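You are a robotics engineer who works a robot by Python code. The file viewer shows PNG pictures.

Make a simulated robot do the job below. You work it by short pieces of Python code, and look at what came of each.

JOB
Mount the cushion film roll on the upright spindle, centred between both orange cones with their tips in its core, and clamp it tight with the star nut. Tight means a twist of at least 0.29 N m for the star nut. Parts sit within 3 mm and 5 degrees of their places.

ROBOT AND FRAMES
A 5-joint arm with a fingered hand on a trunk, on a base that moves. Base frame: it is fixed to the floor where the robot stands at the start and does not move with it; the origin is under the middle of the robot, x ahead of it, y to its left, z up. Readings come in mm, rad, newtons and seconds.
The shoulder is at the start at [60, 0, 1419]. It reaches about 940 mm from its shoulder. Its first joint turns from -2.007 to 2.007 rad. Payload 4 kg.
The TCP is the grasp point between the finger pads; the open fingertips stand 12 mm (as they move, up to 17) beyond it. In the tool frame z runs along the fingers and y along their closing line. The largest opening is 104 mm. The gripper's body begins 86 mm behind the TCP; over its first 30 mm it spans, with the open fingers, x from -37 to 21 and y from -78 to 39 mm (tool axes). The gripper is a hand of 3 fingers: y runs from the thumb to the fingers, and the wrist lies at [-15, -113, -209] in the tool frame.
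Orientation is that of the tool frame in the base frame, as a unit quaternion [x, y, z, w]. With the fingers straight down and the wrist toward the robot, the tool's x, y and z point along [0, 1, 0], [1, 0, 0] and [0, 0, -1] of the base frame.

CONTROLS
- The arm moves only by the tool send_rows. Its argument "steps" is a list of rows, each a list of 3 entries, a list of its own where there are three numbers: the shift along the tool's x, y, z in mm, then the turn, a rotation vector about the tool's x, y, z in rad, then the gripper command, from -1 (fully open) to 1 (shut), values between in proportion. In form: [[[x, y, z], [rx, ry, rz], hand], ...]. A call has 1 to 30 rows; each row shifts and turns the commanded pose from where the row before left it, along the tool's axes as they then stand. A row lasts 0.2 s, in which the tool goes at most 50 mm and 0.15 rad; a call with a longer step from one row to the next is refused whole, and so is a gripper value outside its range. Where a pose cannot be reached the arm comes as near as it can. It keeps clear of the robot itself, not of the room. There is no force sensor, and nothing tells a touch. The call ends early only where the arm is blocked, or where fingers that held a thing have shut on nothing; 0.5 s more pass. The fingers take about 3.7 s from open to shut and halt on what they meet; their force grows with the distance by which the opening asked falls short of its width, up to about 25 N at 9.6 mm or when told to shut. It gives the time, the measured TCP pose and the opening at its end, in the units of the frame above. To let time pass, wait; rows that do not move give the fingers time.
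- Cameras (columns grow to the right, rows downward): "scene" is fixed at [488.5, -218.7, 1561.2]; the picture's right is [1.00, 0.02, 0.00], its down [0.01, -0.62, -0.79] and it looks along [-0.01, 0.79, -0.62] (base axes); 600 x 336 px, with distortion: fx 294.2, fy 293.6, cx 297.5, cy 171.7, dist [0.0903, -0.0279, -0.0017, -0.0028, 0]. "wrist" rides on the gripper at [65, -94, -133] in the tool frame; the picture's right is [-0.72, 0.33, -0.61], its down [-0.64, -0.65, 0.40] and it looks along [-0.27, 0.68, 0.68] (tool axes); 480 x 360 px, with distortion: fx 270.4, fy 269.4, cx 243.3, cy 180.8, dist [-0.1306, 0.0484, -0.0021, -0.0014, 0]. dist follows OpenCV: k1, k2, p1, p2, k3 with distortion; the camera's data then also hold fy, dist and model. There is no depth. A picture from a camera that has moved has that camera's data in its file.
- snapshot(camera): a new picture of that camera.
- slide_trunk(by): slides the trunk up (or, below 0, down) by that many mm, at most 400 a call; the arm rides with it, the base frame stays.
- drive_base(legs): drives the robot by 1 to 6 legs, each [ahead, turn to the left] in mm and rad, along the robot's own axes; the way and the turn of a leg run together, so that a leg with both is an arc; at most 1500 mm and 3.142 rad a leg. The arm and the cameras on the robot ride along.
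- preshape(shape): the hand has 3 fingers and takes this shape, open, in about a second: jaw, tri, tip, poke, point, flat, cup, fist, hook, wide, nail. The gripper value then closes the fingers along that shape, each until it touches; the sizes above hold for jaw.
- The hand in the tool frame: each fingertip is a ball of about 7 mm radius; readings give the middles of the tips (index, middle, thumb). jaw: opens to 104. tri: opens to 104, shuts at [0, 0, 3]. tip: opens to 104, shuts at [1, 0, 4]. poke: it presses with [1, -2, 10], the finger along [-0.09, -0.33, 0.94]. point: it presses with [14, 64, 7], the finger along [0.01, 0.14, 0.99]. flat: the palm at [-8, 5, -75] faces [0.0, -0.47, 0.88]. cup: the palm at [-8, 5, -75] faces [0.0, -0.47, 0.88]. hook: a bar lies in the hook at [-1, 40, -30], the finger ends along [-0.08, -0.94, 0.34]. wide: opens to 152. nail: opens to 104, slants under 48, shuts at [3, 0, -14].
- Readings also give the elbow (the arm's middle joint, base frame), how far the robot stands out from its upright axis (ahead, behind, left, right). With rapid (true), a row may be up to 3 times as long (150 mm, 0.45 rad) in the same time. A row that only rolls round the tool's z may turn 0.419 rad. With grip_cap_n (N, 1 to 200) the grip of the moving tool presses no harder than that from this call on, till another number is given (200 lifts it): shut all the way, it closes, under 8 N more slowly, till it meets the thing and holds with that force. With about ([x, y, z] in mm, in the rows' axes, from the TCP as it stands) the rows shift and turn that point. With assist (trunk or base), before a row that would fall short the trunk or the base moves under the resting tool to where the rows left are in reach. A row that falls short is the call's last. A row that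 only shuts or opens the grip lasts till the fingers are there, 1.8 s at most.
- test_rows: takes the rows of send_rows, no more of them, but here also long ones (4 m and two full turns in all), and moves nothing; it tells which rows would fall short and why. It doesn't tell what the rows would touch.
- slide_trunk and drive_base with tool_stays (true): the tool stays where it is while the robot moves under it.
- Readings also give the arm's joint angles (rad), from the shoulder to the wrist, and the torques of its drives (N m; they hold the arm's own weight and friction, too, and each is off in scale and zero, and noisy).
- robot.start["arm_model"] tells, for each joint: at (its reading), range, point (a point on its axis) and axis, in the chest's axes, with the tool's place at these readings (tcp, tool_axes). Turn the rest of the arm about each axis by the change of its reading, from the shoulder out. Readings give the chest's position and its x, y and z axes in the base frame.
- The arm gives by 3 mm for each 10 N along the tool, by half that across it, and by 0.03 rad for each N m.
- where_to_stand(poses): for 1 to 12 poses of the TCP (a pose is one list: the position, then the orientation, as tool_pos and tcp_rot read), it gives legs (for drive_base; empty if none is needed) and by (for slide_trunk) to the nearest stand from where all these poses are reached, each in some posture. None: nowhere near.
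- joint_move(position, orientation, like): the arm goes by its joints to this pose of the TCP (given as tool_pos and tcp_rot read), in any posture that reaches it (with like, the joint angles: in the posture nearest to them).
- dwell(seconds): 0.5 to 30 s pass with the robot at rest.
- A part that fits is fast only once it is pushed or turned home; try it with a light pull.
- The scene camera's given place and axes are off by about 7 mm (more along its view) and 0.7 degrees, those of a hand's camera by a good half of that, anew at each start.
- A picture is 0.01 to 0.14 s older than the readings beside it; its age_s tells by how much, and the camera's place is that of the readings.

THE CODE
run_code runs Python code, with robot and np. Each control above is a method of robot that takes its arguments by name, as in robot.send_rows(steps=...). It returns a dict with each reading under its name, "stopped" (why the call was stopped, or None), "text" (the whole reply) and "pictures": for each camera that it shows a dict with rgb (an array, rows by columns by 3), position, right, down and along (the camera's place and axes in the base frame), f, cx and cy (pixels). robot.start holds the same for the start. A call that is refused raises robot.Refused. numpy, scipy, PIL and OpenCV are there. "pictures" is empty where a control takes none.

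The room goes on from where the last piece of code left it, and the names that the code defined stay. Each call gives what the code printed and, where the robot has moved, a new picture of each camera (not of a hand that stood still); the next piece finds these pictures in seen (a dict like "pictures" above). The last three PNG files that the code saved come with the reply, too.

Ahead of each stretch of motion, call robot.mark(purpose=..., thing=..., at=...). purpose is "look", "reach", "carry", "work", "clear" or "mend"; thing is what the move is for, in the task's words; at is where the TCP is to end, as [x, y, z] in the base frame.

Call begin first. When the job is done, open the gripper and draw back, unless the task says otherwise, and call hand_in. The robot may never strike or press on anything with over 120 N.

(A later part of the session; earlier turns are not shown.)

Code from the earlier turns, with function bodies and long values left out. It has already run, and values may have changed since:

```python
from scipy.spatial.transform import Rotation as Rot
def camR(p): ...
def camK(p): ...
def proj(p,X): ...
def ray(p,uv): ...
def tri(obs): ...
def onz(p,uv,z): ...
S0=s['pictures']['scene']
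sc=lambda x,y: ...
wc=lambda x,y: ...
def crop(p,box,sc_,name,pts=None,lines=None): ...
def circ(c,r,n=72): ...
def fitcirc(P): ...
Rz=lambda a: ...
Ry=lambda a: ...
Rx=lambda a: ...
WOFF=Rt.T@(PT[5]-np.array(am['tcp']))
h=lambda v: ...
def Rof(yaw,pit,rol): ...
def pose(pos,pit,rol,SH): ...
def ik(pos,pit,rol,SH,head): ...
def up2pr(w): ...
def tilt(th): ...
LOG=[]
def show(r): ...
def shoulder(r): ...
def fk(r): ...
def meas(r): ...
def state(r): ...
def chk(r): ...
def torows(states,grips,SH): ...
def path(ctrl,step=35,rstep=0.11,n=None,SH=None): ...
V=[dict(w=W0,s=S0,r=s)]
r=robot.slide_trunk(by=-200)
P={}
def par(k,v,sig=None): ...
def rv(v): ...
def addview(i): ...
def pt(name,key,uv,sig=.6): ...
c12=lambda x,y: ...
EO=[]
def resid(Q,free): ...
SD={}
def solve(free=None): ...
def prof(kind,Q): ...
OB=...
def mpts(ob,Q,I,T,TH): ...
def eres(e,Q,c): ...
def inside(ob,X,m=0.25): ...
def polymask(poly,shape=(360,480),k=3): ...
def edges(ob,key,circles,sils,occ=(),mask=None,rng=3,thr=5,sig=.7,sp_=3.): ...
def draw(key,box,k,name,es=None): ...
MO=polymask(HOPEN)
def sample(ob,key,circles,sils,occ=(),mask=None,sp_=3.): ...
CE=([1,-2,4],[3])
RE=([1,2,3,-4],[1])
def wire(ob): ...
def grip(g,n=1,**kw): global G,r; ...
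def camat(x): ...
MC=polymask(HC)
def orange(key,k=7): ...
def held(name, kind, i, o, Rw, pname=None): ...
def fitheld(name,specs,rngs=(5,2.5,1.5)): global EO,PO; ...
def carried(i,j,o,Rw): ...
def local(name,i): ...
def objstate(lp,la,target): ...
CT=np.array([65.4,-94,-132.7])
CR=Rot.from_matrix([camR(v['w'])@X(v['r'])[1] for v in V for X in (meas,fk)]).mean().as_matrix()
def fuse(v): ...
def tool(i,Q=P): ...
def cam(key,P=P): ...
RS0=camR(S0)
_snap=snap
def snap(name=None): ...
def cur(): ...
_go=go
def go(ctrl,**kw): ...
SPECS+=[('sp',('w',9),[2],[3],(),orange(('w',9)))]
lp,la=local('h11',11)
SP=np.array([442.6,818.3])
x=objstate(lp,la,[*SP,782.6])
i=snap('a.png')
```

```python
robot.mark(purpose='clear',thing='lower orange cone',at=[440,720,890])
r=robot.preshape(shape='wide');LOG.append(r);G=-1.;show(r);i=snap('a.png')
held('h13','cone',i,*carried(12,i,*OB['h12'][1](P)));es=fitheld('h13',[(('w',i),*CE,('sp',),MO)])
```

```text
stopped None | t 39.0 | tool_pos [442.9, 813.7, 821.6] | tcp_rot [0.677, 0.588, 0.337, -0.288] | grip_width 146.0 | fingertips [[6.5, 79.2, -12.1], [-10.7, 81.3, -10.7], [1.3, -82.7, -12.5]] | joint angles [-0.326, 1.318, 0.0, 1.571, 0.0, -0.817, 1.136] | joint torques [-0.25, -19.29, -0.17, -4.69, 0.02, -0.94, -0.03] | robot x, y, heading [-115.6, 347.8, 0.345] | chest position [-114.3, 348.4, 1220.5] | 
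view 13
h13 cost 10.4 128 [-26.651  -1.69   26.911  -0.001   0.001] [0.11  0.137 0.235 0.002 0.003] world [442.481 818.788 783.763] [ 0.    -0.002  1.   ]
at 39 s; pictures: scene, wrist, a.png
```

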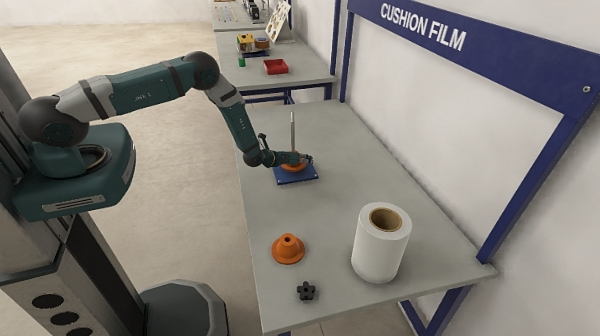

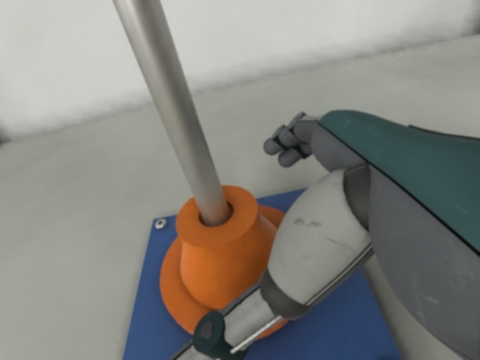

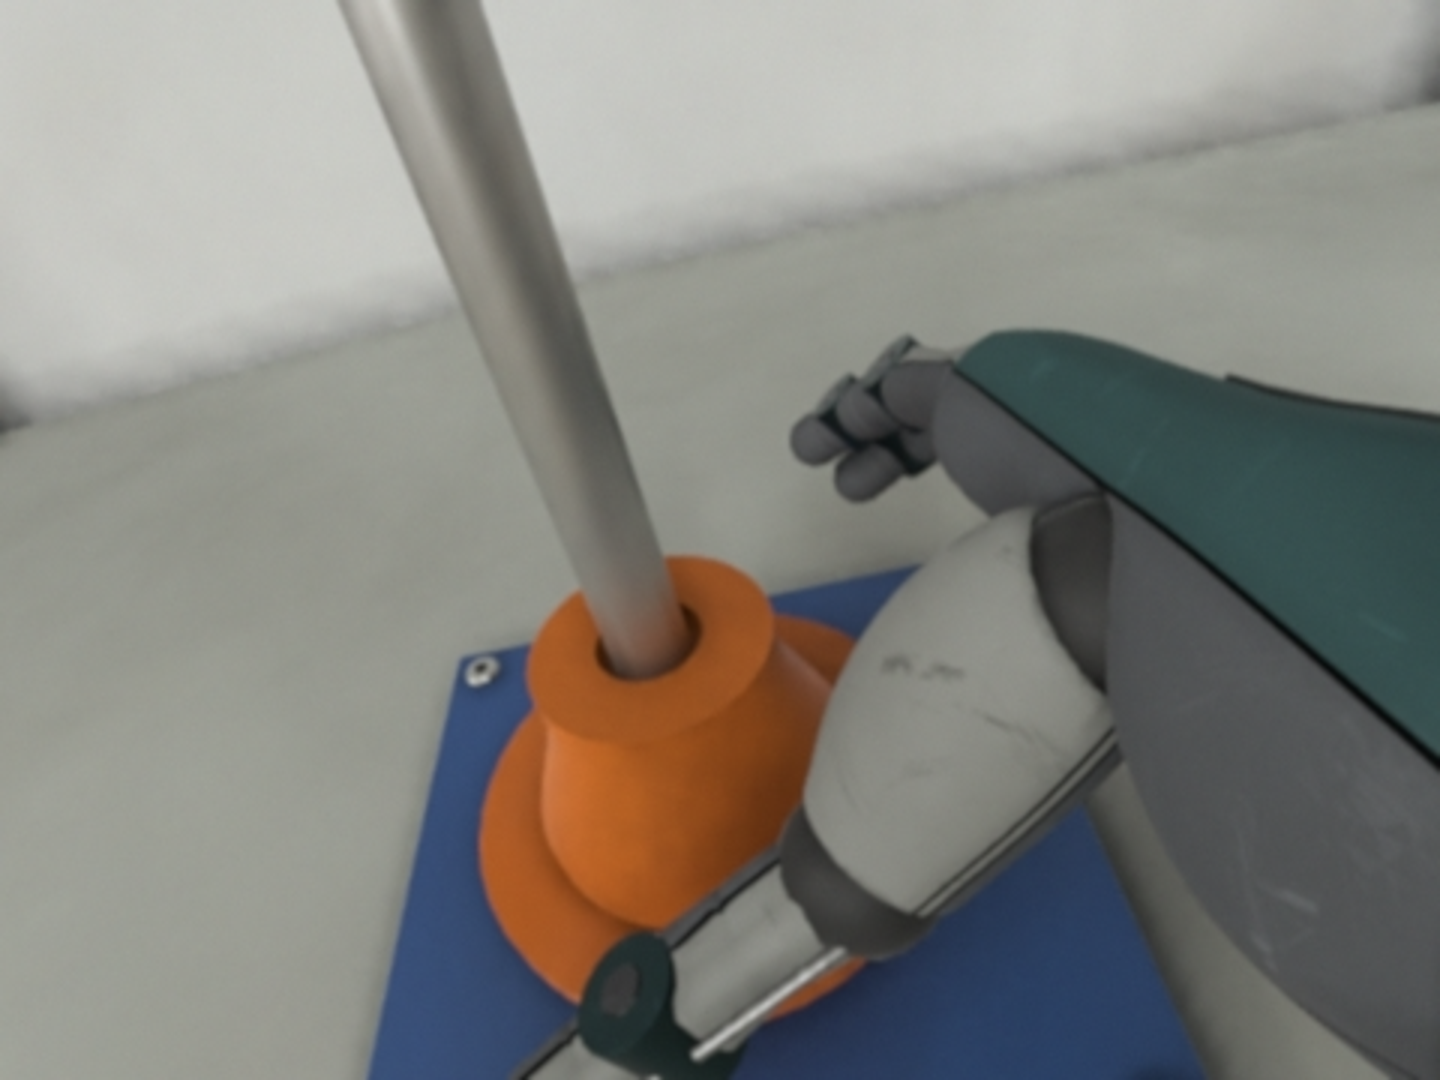

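```python
PR90=up2pr(tilt(90))
def handpts(r):
    t=np.array(r['fingertips']);B=[]
    def seg(a,b,ra,rb):
        for u in np.linspace(0,1,6): B.append([*(np.array(a)*(1-u)+np.array(b)*u),ra*(1-u)+rb*u])
    seg(t[0],[8,35,-65],9,13);seg(t[1],[-13,35,-65],9,13);seg(t[2],[0,-35,-100],9,19);seg([-5,25,-75],[-15,-60,-138],23,36);seg([-15,-60,-138],WOFF,40,45);seg([70,-105,-144],[20,-70,-150],24,10)
    return np.array(B)
def clear(X,cyls):
    SH,hd=shoulder(r);B=handpts(r);out={}
    W=np.array([x[:3]+B[:,:3]@pose(x[:3],x[3],x[4],SH)[0].T for x in X])
    for nm,(cx,cy,rad,top) in cyls.items():
        d=np.hypot(np.maximum(np.hypot(W[...,0]-cx,W[...,1]-cy)-rad,0),np.maximum(W[...,2]-top,0))-B[:,3];out[nm]=(round(float(d.min()),1),int(d.min(1).argmin()),int(d.min(0).argmin()))
    return out
CY={'sp':(*SP,8,1033),'low':(*SP,33,839),'roll':(*P['ro'],70.5,954),'c1':(*P['c1'],55,807),'table':(500,500,2000,751)}
C=[[440,700,880,0.52,1.1],[560,500,1070,0.8,0.4],[711,341.5,1010,*PR90]]
X=go(C,test=True);cl=clear(X,CY);print(cl)
if min(v[0] for v in cl.values())>8:
    robot.mark(purpose='reach',thing='cushion film roll',at=[711,341,928])
    go(C);i=snap('a.png');p,R=tool(i)
    crop(cam(('s',i)),(320,110,440,240),9,'b.png',pts=p+np.array(r['fingertips'])@R.T);
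```

```text
20 every row is in reach
fingertips at the last pose, as now bent (base frame): [[790.0, 343.0, 1021.0], [791.0, 326.0, 1020.0], [629.0, 347.0, 1022.0]]
{'sp': (41.3, 0, 18), 'low': (23.0, 0, 18), 'roll': (58.7, 20, 6), 'c1': (204.3, 5, 24), 'table': (59.8, 0, 6)}
stopped None | t 43.4 | tool_pos [709.7, 342.0, 1008.7] | tcp_rot [0.727, 0.687, -0.003, -0.002] | grip_width 151.9 | fingertips [[5.9, 82.2, -14.4], [-11.3, 82.5, -13.0], [-0.6, -84.6, -14.7]] | joint angles [0.396, 1.107, 0.0, 0.911, 0.0, 0.485, -0.002] | joint torques [-0.32, -22.87, -0.22, -9.36, 0.03, -0.61, 0.04] | robot x, y, heading [-115.6, 347.8, 0.345] | chest position [-113.9, 348.1, 1220.5] | 
state [ 709.7    342.    1008.7      0.932   -0.003] fk diff [-0.711  0.509 -0.603] [-0.     0.    -0.004]
n 14 err [-1.3    0.5   -1.3    0.007 -0.003] []
view 14
at 43 s; pictures: scene, wrist, a.png, b.png
```

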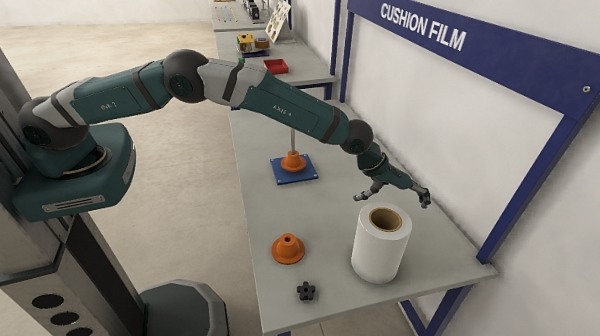

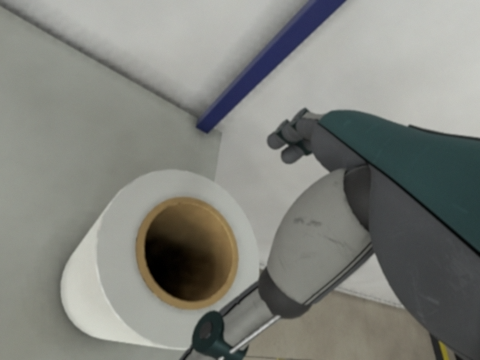

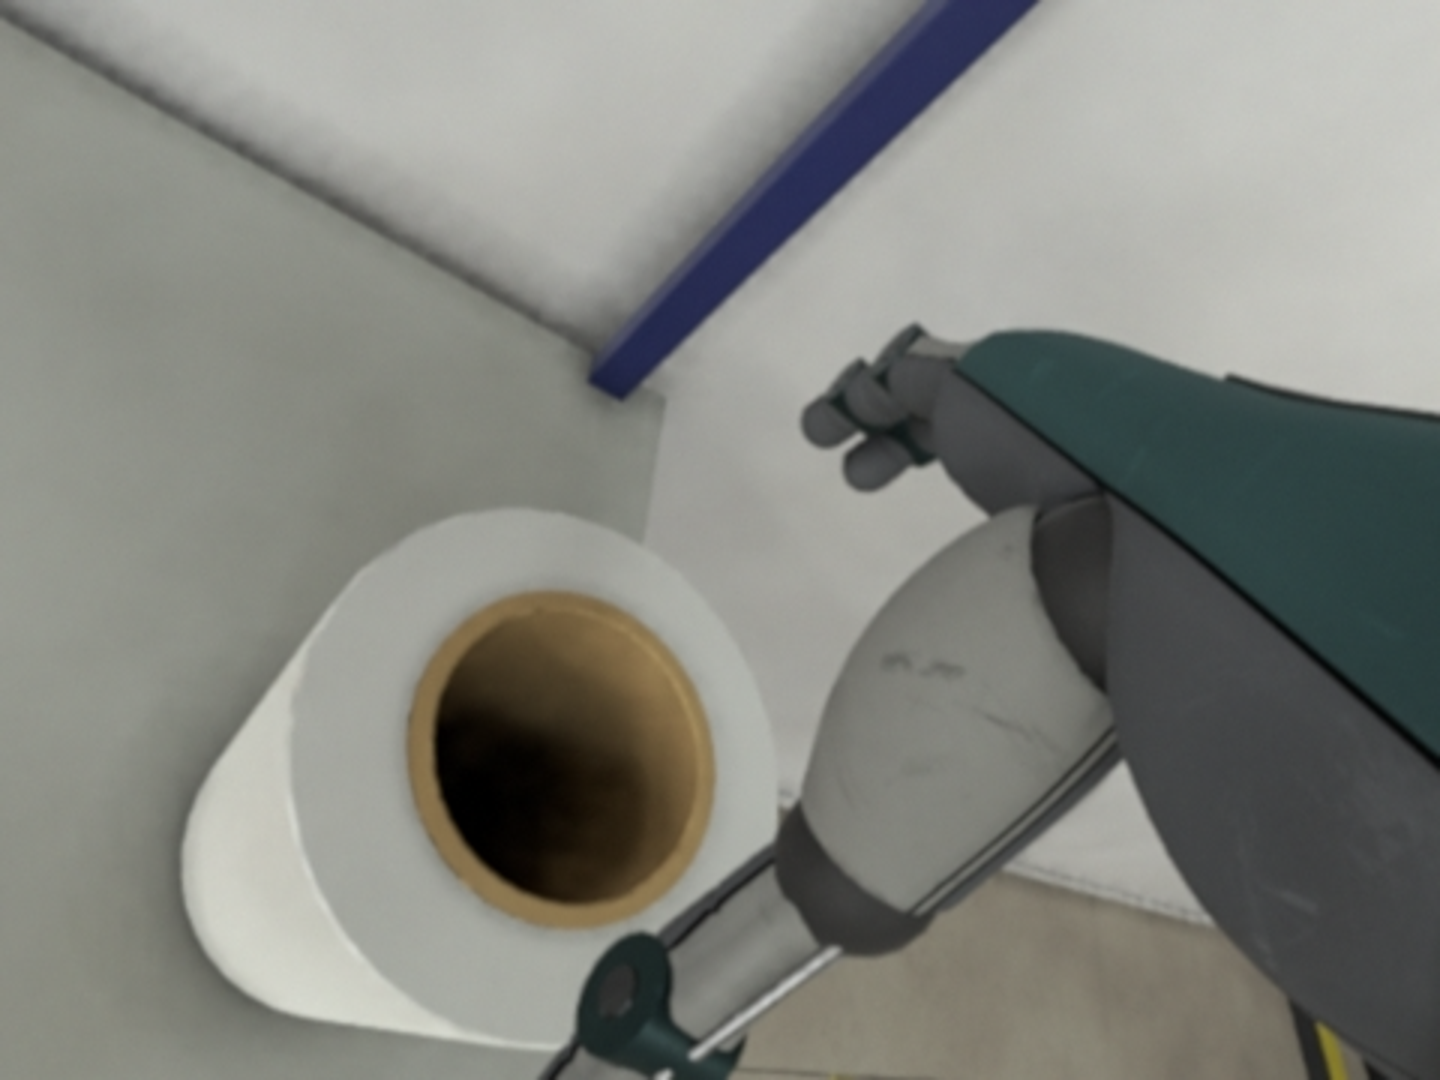

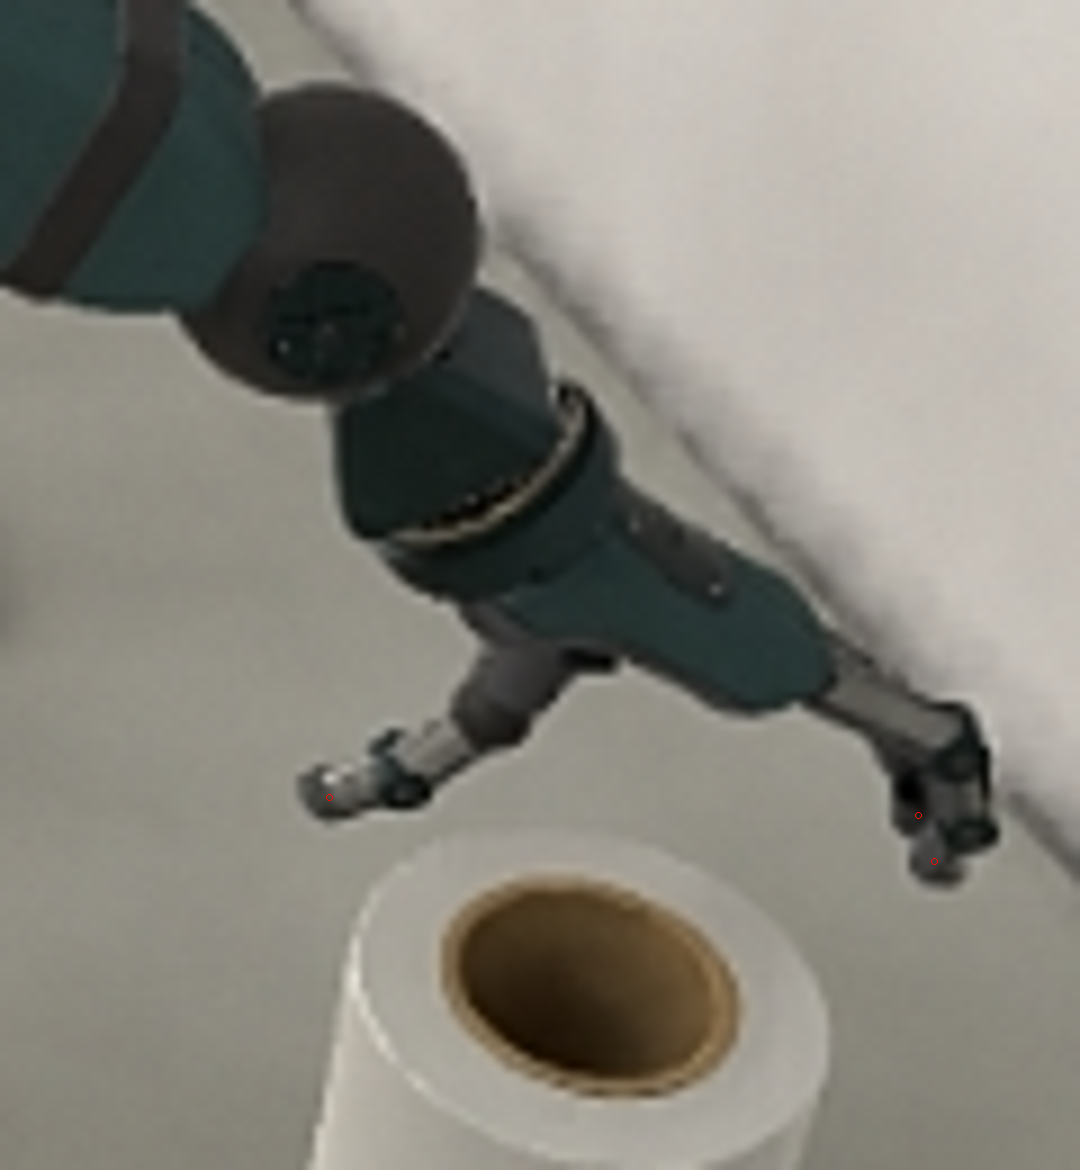

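```python
addview(14);addview(13)
HW=[(1440,395),(1230,360),(1060,315),(985,318),(910,305),(790,410),(830,490),(870,505),(940,470),(970,520),(860,610),(790,790),(760,840),(640,915),(570,970),(520,1080),(760,1080),(860,970),(950,925),(1110,790),(1240,990),(1380,1080),(1440,1080)]
MW=polymask(HW)
SPECS+=[('ro',('w',14),*RE,(),MW),('sp',('w',13),[],[3],(),orange(('w',13),3)|MW)];pt('p_post',('w',14),wc(621,402));pt('p_boltBR',('w',13),wc(482,668))
def bundle(rngs=(3,1.5),keys='he sc tz cs c1 rs ro sp ss p_sptop'):
    for rng in rngs:
        EO[:]=[edges(*a,rng=rng) for a in SPECS];res=solve([k for k in P if k[0]!='h' or k=='he']);print(res.cost,len(res.fun))
    for k in keys.split(): print(k,P[k],SD[k])
bundle()
def intool(key,uv,xp=0):
    c=cam(key);p,R=tool(key[1]);o=R.T@(c['position']-p);d=R.T@ray(c,uv);return o+d*(xp-o[0])/d[0]
c9=lambda x,y:(320+(x+.5)/9-.5,110+(y+.5)/9-.5)
for nm,u,xp in [('ttip',(325,790),0),('tIP',(402,772),0),('tMCP',(490,710),0),('tbase',(545,640),0),('mtip',(935,862),-11),('mDIP',(975,825),-11),('mPIP',(960,750),-11),('mMCP',(810,680),-11),('palm',(740,712),-20)]: print(nm,intool(('s',14),c9(*u),xp))
p,R=tool(14)
for nm,a,b in [('tIP',(402,772),(660,1015)),('tMCP',(490,710),(860,860))]:
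    X,e=tri([(cam(('s',14)),c9(*a)),(cam(('w',14)),wc(*b))]);print(nm,R.T@(X-p),e)
c9b=lambda x,y:(130+(x+.5)/9-.5,215+(y+.5)/9-.5);p,R=tool(0)
for nm,a,b in [('jaw tIP',(548,612),(650,925)),('jaw tMCP',(490,525),(815,820)),('jaw tip',(560,648),(570,985))]:
    X,e=tri([(cam(('s',0)),c9b(*a)),(cam(('w',0)),wc(*b))]);print(nm,R.T@(X-p),e)
draw(('w',14),(50,90,340,360),4,'a.png')
```

```text
285.88962712822973 2020
228.1904397881733 1978
he [ 2.144  3.186  3.51  -0.003 -0.008 -0.004] [0.613 0.641 1.122 0.001 0.001 0.001]
sc [-4.6    4.393 -0.074  0.001  0.003  0.   ] [2.305 2.153 1.77  0.002 0.002 0.002]
tz [750.884] [0.962]
cs [54.891  6.963 38.874 24.839 55.1  ] [0.172 0.48  0.264 0.081 0.328]
c1 [438.754 384.511] [1.088 0.659]
rs [ 70.368 203.226  44.043  38.      2.451] [0.142 0.495 0.127 1.    0.155]
ro [711.36  340.569] [1.048 0.654]
sp [442.18 818.91] [1.175 0.762]
ss [ 30.064  31.076   7.864 240.96    5.766 281.471  10.   ] [0.187 0.843 0.05  9.998 0.124 0.844 3.   ]
p_sptop [ 441.819  818.395 1031.569] [1.844 1.879 1.392]
ttip [  0.    -85.519 -17.477]
tIP [  0.    -64.697 -26.073]
tMCP [  0.    -43.931 -51.305]
tbase [  0.    -33.426 -77.709]
mtip [-11.     83.893 -12.389]
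mDIP [-11.     90.694 -27.381]
mPIP [-11.     79.41  -54.824]
mMCP [-11.    34.74 -77.12]
palm [-20.     15.692 -72.252]
tIP [ -1.838 -65.46  -27.654] [np.float64(0.3), np.float64(0.3)]
tMCP [ -4.721 -44.951 -55.569] [np.float64(0.3), np.float64(0.3)]
jaw tIP [ -2.792 -51.565 -14.047] [np.float64(0.5), np.float64(0.5)]
jaw tMCP [  0.534 -39.088 -50.115] [np.float64(1.4), np.float64(1.4)]
jaw tip [ -1.901 -61.137   2.48 ] [np.float64(0.1), np.float64(0.1)]
at 43 s; pictures: a.png
```

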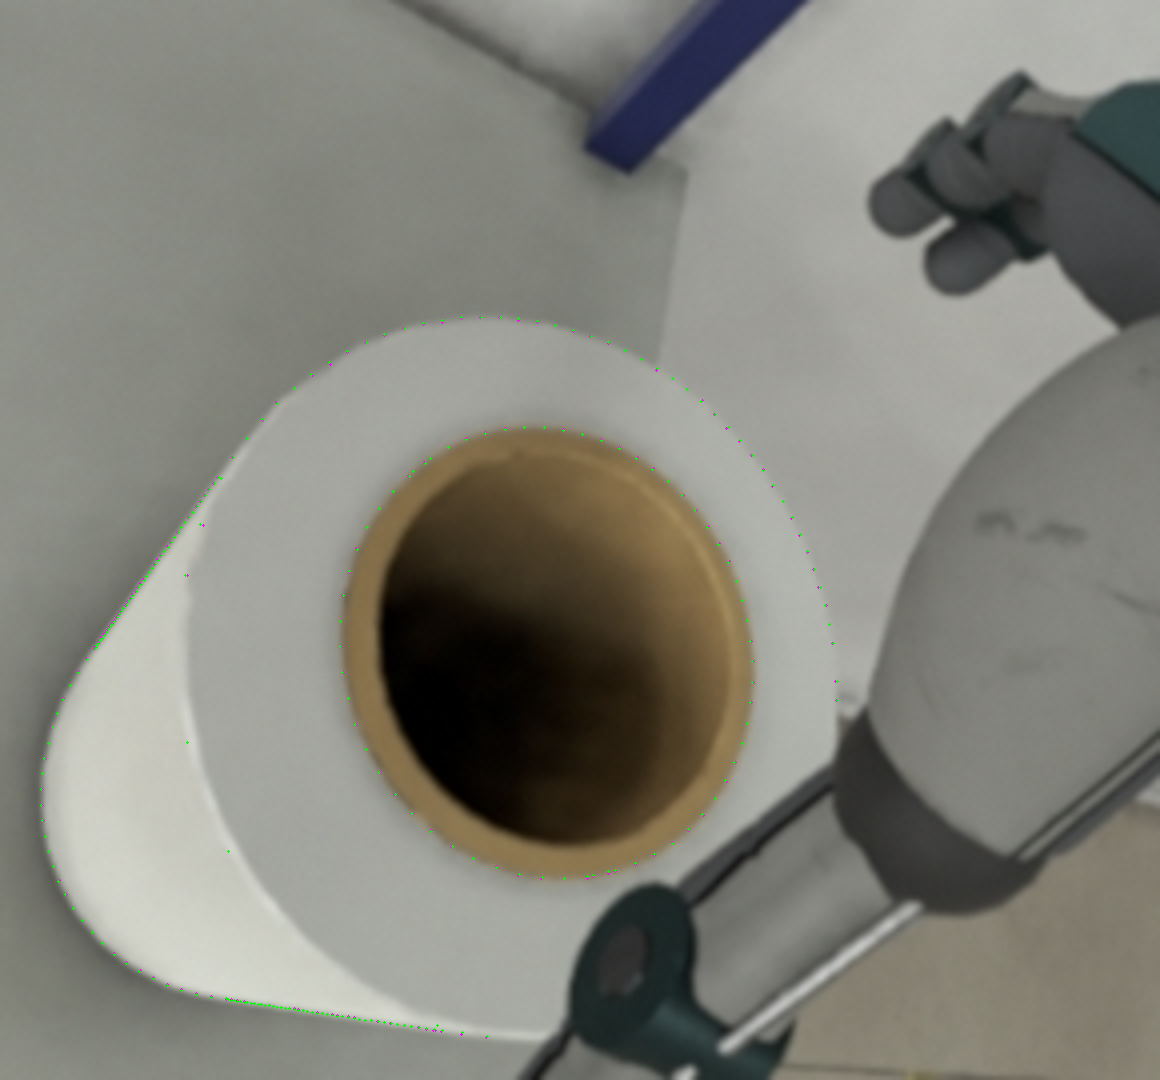

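```python
for i,pts in [(0,[(755,510),(780,495),(828,475)]),(4,[(745,525),(772,503),(832,475)]),(7,[(768,535),(835,480)]),(14,[(825,422),(858,410),(897,385)])]:
    print(i,V[i]['r']['fingertips'][0],[intool(('w',i),wc(*u),6.5) for u in pts])
ln=np.radians(24);wup=np.array([0,np.sin(ln),-np.cos(ln)]);hd_=np.array([0,np.cos(ln),np.sin(ln)])
lpR=np.array([-3.5,0,0])+55.1*hd_+30.6*wup
xg=objstate(lpR,wup,[*P['ro'],P['tz'][0]+P['rs'][1]]);print(xg)
xa=xg+[0,0,62,0,0]
X=go([xa],g=0.15,n=12,test=True)
```

```text
0 [5.9, 57.4, 2.5] [array([ 6.5  , 54.109, -0.769]), array([  6.5  ,  52.913, -10.813]), array([  6.5  ,  46.288, -29.729])]
4 [5.8, 52.6, 4.2] [array([ 6.5  , 49.278,  0.867]), array([ 6.5  , 51.445, -8.479]), array([  6.5  ,  44.956, -31.434])]
7 [5.3, 33.1, 4.3] [array([  6.5  ,  35.968, -13.829]), array([  6.5  ,  41.559, -33.473])]
14 [5.9, 82.2, -14.4] [array([  6.5  ,  78.909, -17.67 ]), array([  6.5  ,  71.133, -31.832]), array([  6.5  ,  69.418, -44.855])]
[656.51  346.872 923.51    0.506  -0.   ]
12 every row is in reach
fingertips at the last pose, as now bent (base frame): [[728.0, 349.0, 1032.0], [727.0, 332.0, 1031.0], [575.0, 351.0, 964.0]]
at 43 s; pictures: scene, wrist
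```

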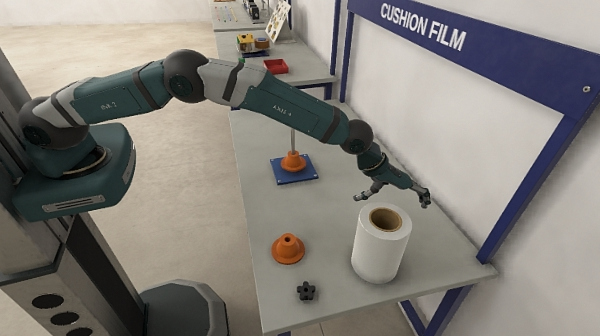

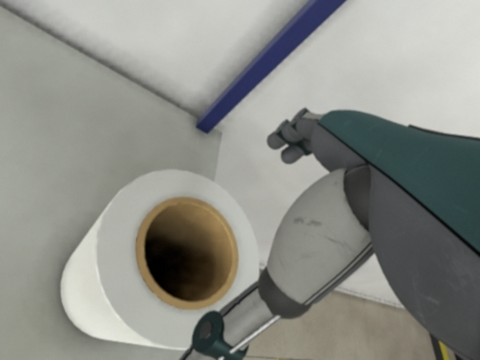

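```python
ln=np.radians(20);wup=np.array([0,np.sin(ln),-np.cos(ln)]);hd_=np.array([0,np.cos(ln),np.sin(ln)])
lpR=np.array([-3.5,0,0])+54.9*hd_+28.6*wup
xg=objstate(lpR,wup,[*P['ro'],P['tz'][0]+P['rs'][1]]);print(xg)
robot.mark(purpose='reach',thing='cushion film roll',at=[float(v) for v in xg[:3].round()])
go([xg+[0,0,58,0,0]],g=0.2,n=12)
if r['grip_width']<80:
    go([xg],step=14);i=snap('a.png');p,R=tool(i)
    print(p+np.array(r['fingertips'])@R.T-np.r_[P['ro'],954])
    crop(cam(('s',i)),(300,140,420,260),9,'b.png',pts=p+np.array(r['fingertips'])@R.T);
```

```text
[656.71  346.862 925.51    0.576  -0.   ]
stopped None | t 46.1 | tool_pos [657.4, 346.1, 983.6] | tcp_rot [0.716, 0.675, 0.122, 0.126] | grip_width 61.1 | fingertips [[6.6, 37.0, 4.6], [-10.3, 37.2, 3.9], [-0.3, -38.2, 3.1]] | joint angles [0.396, 0.911, 0.0, 1.576, 0.0, -0.344, 0.005] | joint torques [-0.02, -19.96, -0.1, -7.98, 0.05, -0.75, 0.1] | robot x, y, heading [-115.6, 347.8, 0.345] | chest position [-114.3, 348.2, 1220.5] | 
state [657.4   346.1   983.6     0.572   0.005] fk diff [-0.055  1.405  0.141] [ 0.     0.    -0.001]
n 15 err [ 0.69  -0.762  0.09  -0.004  0.005] []
stopped None | t 47.9 | tool_pos [656.9, 348.2, 925.6] | tcp_rot [0.714, 0.678, 0.12, 0.126] | grip_width 61.1 | fingertips [[6.6, 37.0, 4.6], [-10.3, 37.2, 3.9], [-0.3, -38.2, 3.1]] | joint angles [0.393, 1.042, 0.0, 1.524, 0.0, -0.421, 0.0] | joint torques [-0.29, -20.06, -0.16, -6.88, 0.06, -0.94, 0.02] | robot x, y, heading [-115.6, 347.8, 0.345] | chest position [-114.2, 348.2, 1220.5] | 
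state [656.9   348.2   925.6     0.575   0.   ] fk diff [-0.02   1.5    0.686] [ 0.     0.001 -0.   ]
n 16 err [ 0.19   1.338  0.09  -0.001  0.001] []
view 15
[[-17.671  11.872 -20.531]
 [-18.584  -5.004 -19.811]
 [-89.07    8.609 -44.954]]
at 48 s; pictures: scene, wrist, a.png, b.png
```

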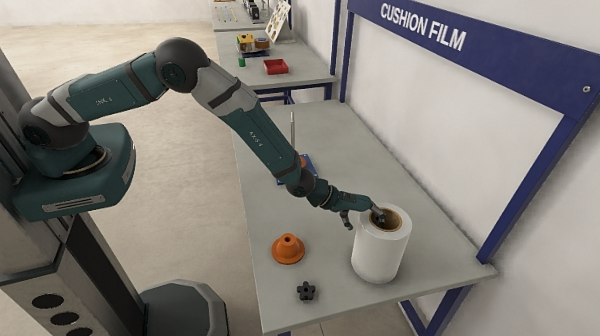

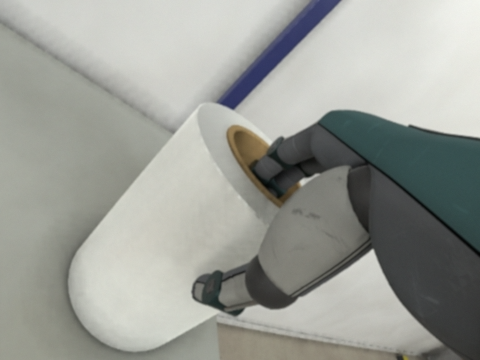

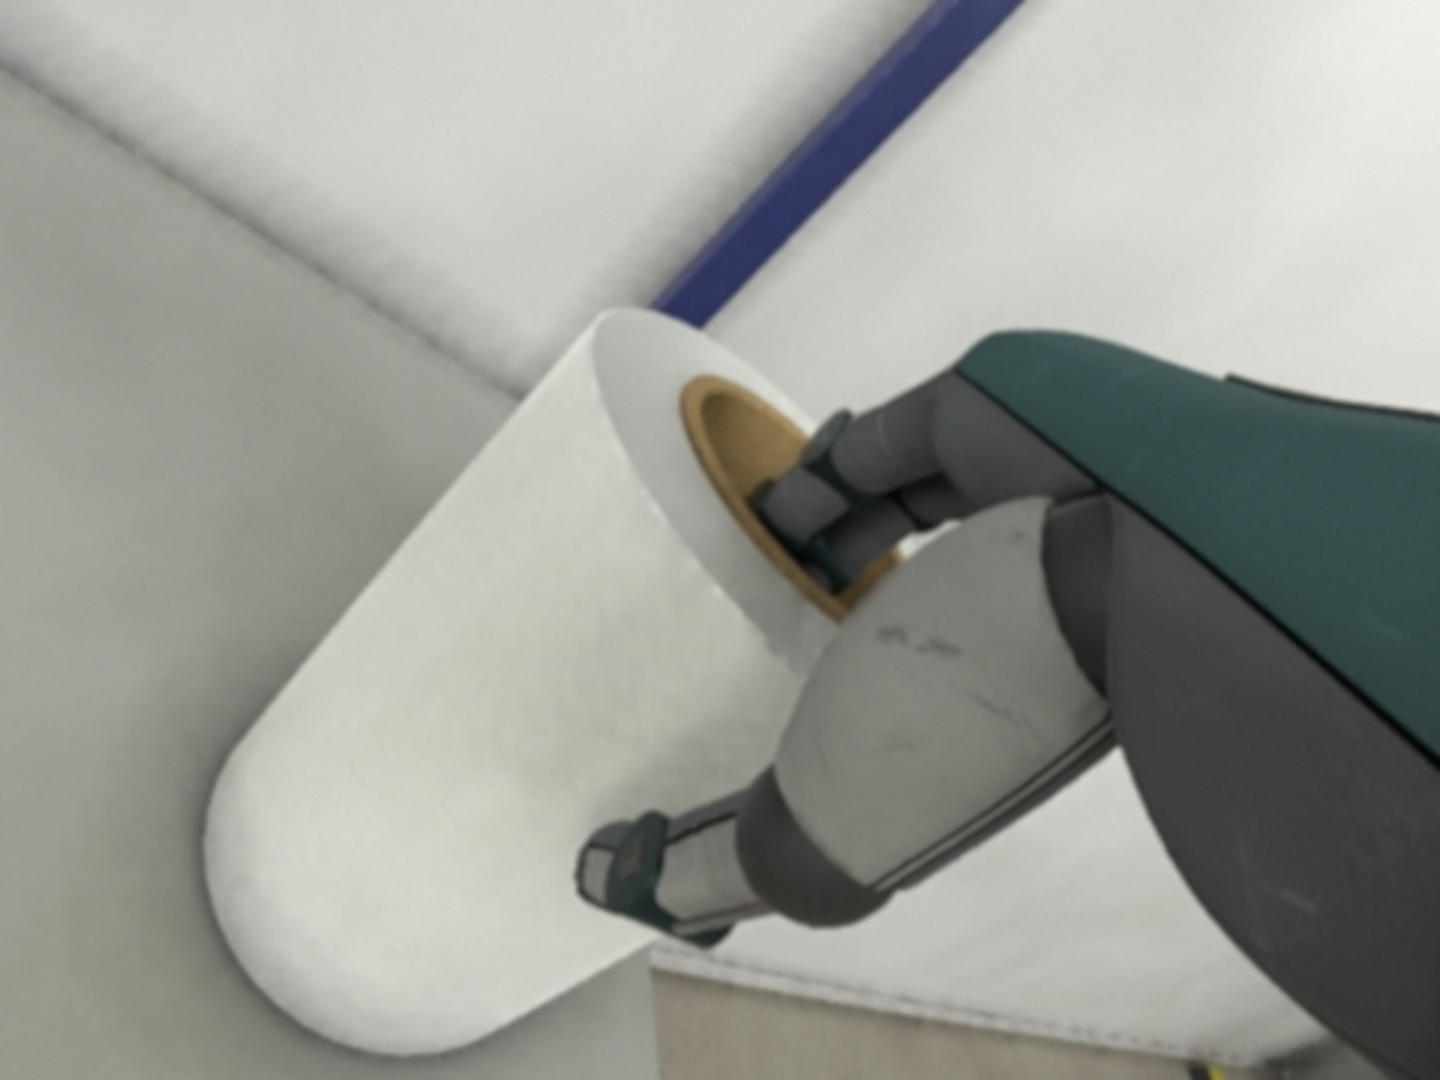

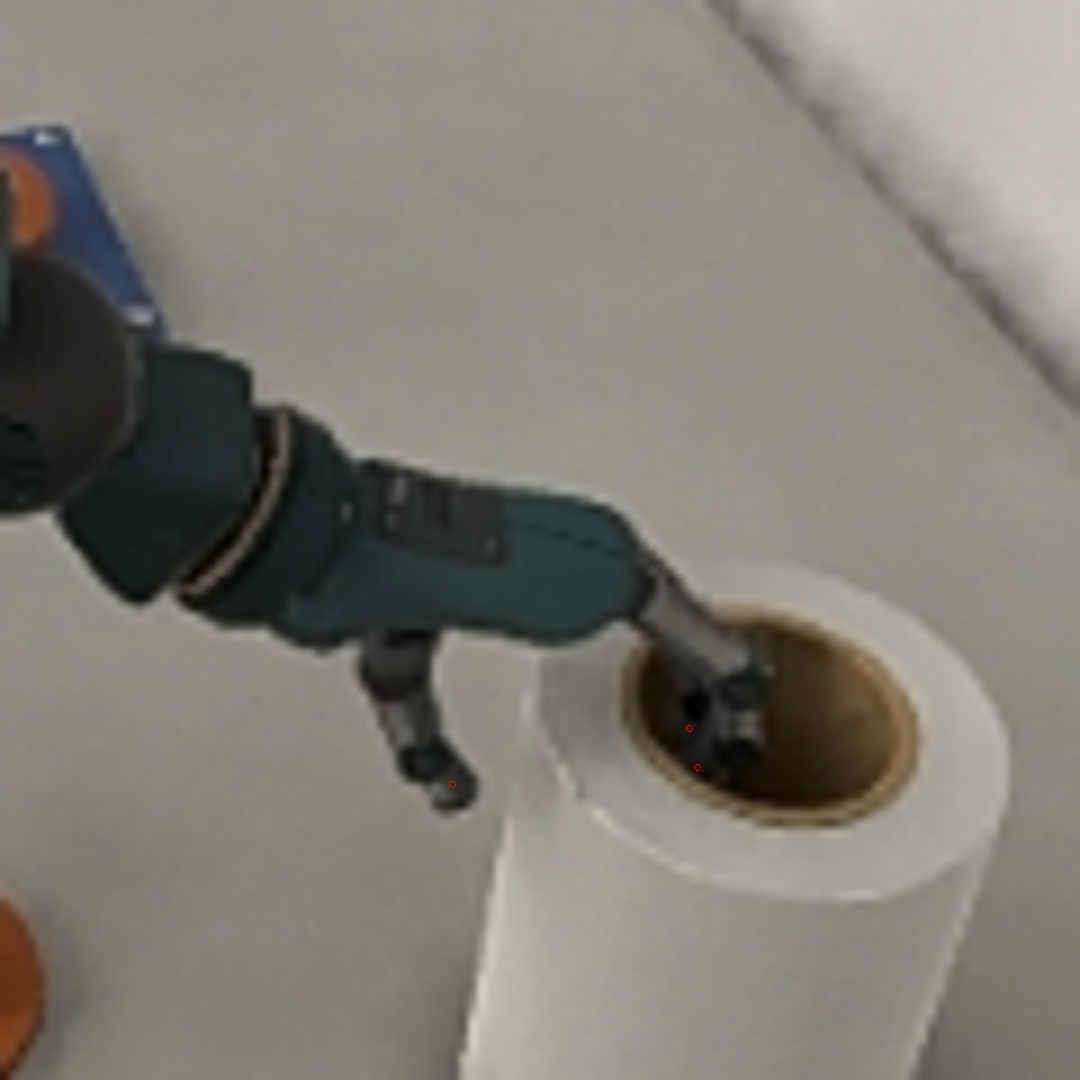

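```python
HR=[(1440,395),(1230,360),(1060,315),(985,318),(940,360),(850,395),(790,440),(730,500),(780,560),(830,610),(765,750),(730,780),(640,770),(570,830),(570,890),(700,965),(820,940),(925,900),(1095,755),(1130,860),(1240,990),(1380,1080),(1440,1080)]
MR=polymask(HR);addview(15);SPECS+=[('ro',('w',15),*RE,(),MR)]
grip(1,grip_cap_n=25);i=snap()
held('h16','roll',i,*OB['ro'][1](P));es=fitheld('h16',[(('w',i),*RE,(),MR)],rngs=(10,5,2))
if OB['h16'][1](P)[1][2,2]>0.997 and r['grip_width']>25:
    robot.mark(purpose='carry',thing='cushion film roll',at=[400,785,968])
    go([cur()+[0,0,22,0,0]],step=6);i=snap()
    held('h17','roll',i,*carried(i-1,i,*OB['h16'][1](P)));es=fitheld('h17',[(('w',i),*RE,(),MR)],rngs=(12,6,3,2))
draw(('w',i),(0,60,400,360),3,'a.png',es)
```

```text
stopped None | t 50.0 | tool_pos [657.4, 348.2, 925.6] | tcp_rot [0.714, 0.679, 0.118, 0.124] | grip_width 26.8 | fingertips [[6.6, 21.2, 3.7], [-9.8, 21.8, 4.2], [1.3, -21.3, 2.7]] | joint angles [0.393, 1.042, 0.0, 1.52, 0.0, -0.412, 0.0] | joint torques [0.01, -19.42, 0.0, -6.28, 0.09, -0.52, 0.05] | robot x, y, heading [-115.5, 347.8, 0.345] | chest position [-113.9, 348.2, 1220.5] | 
state [657.4   348.2   925.6     0.581   0.   ] fk diff [-0.136  1.516  0.688] [0.    0.002 0.001]
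view 16
h16 cost 12.4 230 [ -3.865  -7.804 181.601   0.002   0.007] [0.11  0.112 0.139 0.001 0.001] world [711.469 341.056 751.531] [ 0.007 -0.002  1.   ]
stopped None | t 51.7 | tool_pos [658.0, 349.8, 944.9] | tcp_rot [0.715, 0.68, 0.111, 0.117] | grip_width 26.8 | fingertips [[5.7, 19.8, 3.1], [-9.8, 21.8, 4.2], [-1.9, -24.2, 2.6]] | joint angles [0.393, 0.988, 0.0, 1.539, 0.0, -0.36, 0.0] | joint torques [0.01, -32.21, -0.3, -16.55, 0.02, -4.92, 0.32] | robot x, y, heading [-115.6, 347.8, 0.345] | chest position [-112.5, 349.2, 1220.5] | 
state [658.    349.8   944.9     0.601  -0.001] fk diff [ 0.21   2.057 -1.607] [-0.     0.005  0.001]
n 18 err [ 0.429  2.12  -2.142  0.021 -0.   ] []
view 17
h17 cost 15.6 204 [ -1.55  -33.719 181.942  -0.001   0.127] [0.114 0.142 0.141 0.001 0.001] world [684.154 346.15  762.12 ] [ 0.152 -0.002  0.988]
at 52 s; pictures: scene, wrist, a.png
```

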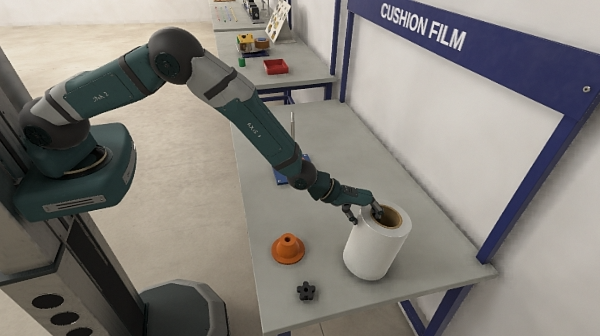

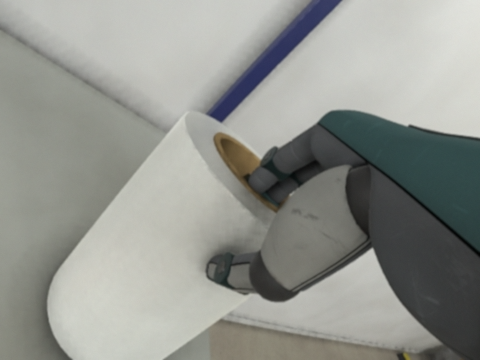

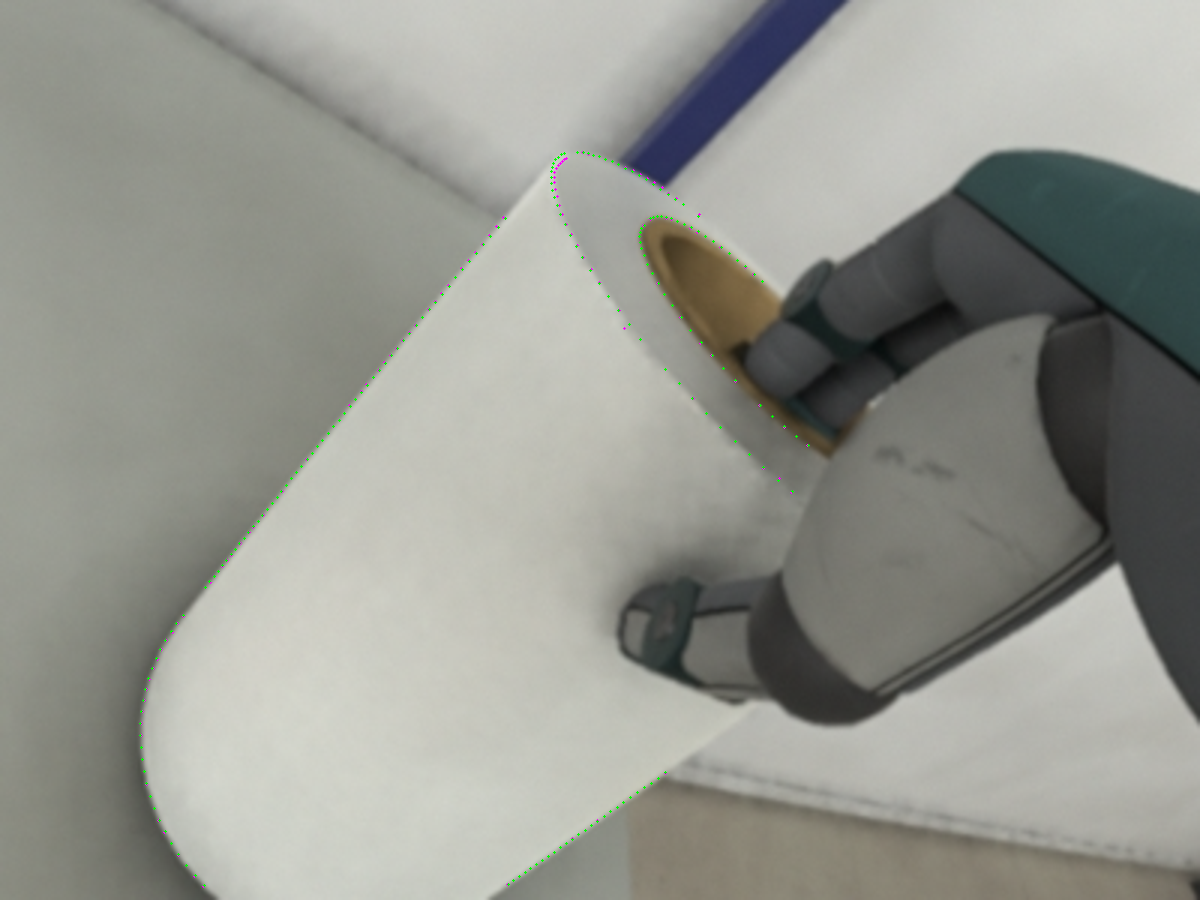

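```python
go([[652,375,1060,0.55,0],[560,560,1200,0.45,0]],step=22,grip_cap_n=200);i=snap()
held('h18','roll',i,*carried(17,i,*OB['h17'][1](P)));es=fitheld('h18',[(('w',i),*RE,(),MR)],rngs=(8,4,2))
draw(('w',i),(0,60,400,360),3,'a.png',es)
```

```text
stopped None | t 56.8 | tool_pos [552.9, 559.4, 1198.6] | tcp_rot [0.581, 0.776, 0.193, 0.151] | grip_width 27.4 | fingertips [[5.5, 19.1, 4.0], [-9.8, 21.8, 4.2], [-3.0, -26.1, 3.3]] | joint angles [0.063, 0.325, 0.0, 1.948, 0.0, -0.271, -0.012] | joint torques [-0.23, -25.43, -0.01, -18.94, 0.06, -5.6, 0.3] | robot x, y, heading [-115.6, 347.8, 0.345] | chest position [-113.3, 349.7, 1221.0] | 
state [ 552.9    559.4   1198.6      0.43    -0.011] fk diff [ 0.643  0.095 -0.92 ] [ 0.001 -0.001 -0.001]
n 19 err [-7.1   -0.6   -1.4   -0.02  -0.011] []
view 18
h18 cost 17.8 207 [ -0.302 -48.839 180.448   0.001   0.073] [0.115 0.154 0.147 0.001 0.001] world [ 594.271  569.293 1016.711] [0.05  0.034 0.998]
at 57 s; pictures: scene, wrist, a.png
```

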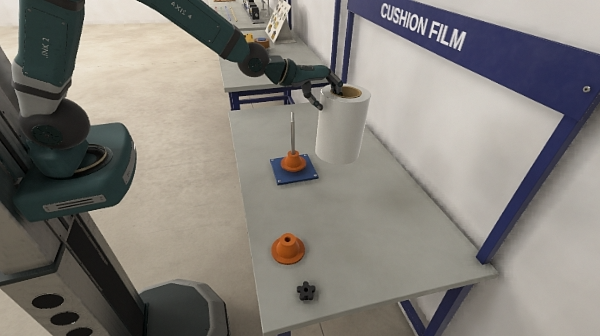

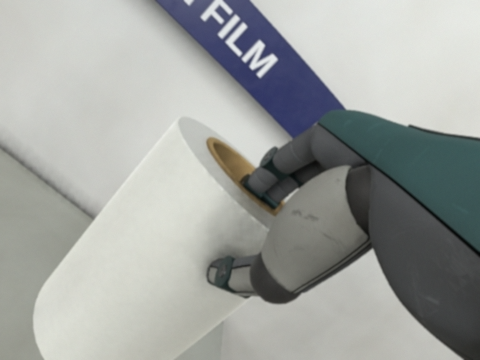

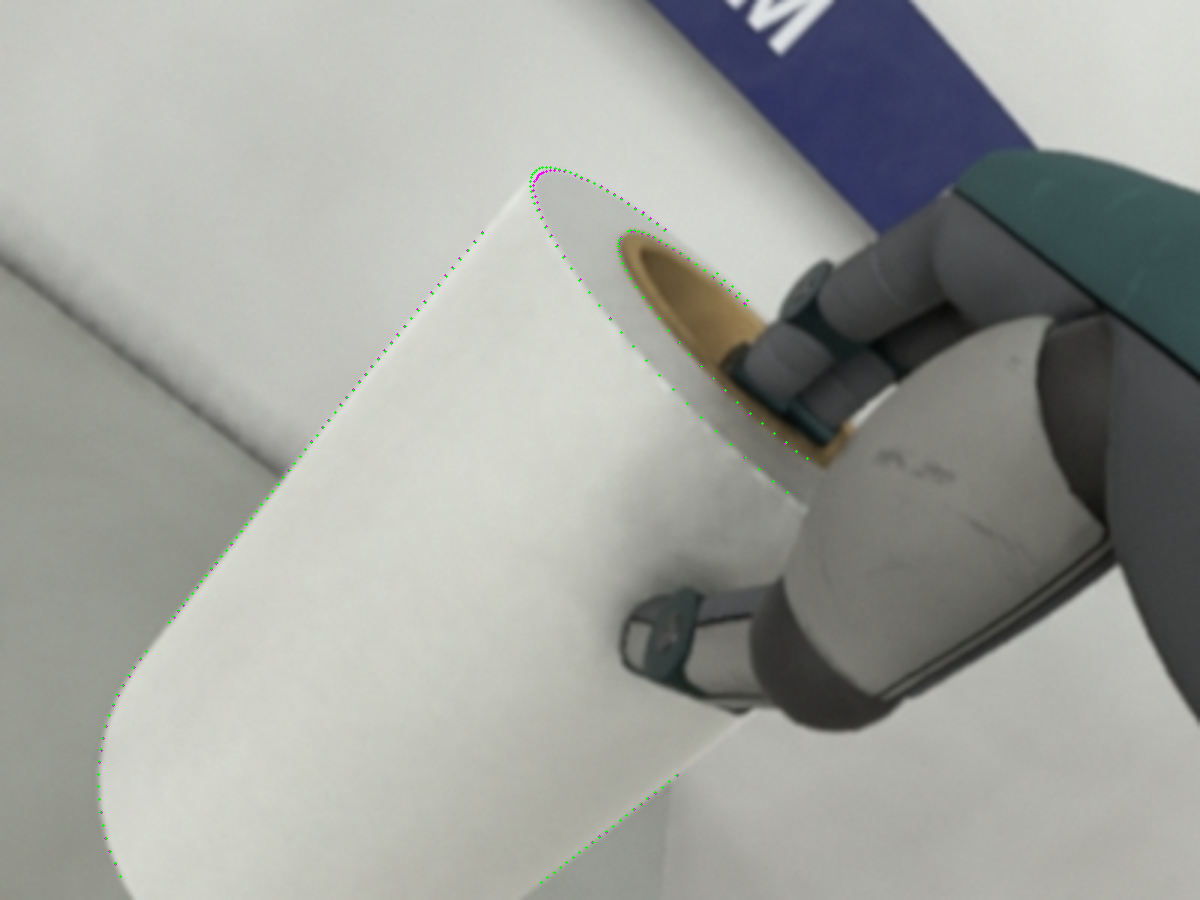

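```python
lp,la=local('h18',18);wv=tool(18)[1][2]
x=objstate(lp,wv,[SP[0]-2,SP[1]-3,1056]);print(x)
go([[500,690,x[2]+12,x[3],x[4]],x],step=24);i=snap()
held('h19','roll',i,*carried(18,i,*OB['h18'][1](P)));es=fitheld('h19',[(('w',i),*RE,(),MR)],rngs=(6,3,2))
def tipdepth(name,i):
    o,Rw=OB[name][1](P);p,R=tool(i);L=(p+np.array(V[i]['r']['fingertips'])@R.T-o)@Rw;return np.hypot(L[:,0],L[:,1]),L[:,2]
print([tipdepth(f'h{j}',j) for j in (16,17,18,19)])
crop(cam(('s',i)),(220,10,360,190),6,'a.png',lines=wire('h19')+wire('sp'));
```

```text
[ 407.042  789.053 1238.021    0.431   -0.012]
stopped None | t 60.7 | tool_pos [409.7, 791.2, 1238.1] | tcp_rot [0.402, 0.882, 0.221, 0.106] | grip_width 27.3 | fingertips [[5.5, 19.1, 4.0], [-9.6, 22.1, 5.1], [-3.0, -26.1, 3.3]] | joint angles [-0.368, 0.234, 0.0, 1.948, 0.0, -0.183, -0.01] | joint torques [-0.32, -24.32, -0.3, -19.85, 0.05, -5.61, 0.33] | robot x, y, heading [-115.6, 347.8, 0.345] | chest position [-111.8, 350.5, 1221.6] | 
state [ 409.7   791.2  1238.1     0.43   -0.01] fk diff [-0.546  1.32  -2.053] [-0.001  0.001 -0.001]
n 20 err [ 2.658  2.147  0.079 -0.001  0.002] []
view 19
h19 cost 18.9 204 [ -1.093 -52.83  180.122  -0.004   0.02 ] [0.118 0.167 0.16  0.001 0.001] world [ 441.401  814.071 1055.289] [0.042 0.066 0.997]
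[(array([35.804, 33.861, 74.572]), array([176.968, 176.738, 163.259])), (array([35.428, 33.874, 74.166]), array([183.429, 183.29 , 163.565])), (array([34.826, 34.019, 73.549]), array([185.931, 187.046, 162.777])), (array([34.997, 33.492, 73.265]), array([187.113, 187.611, 163.145]))]
at 61 s; pictures: scene, wrist, a.png
```

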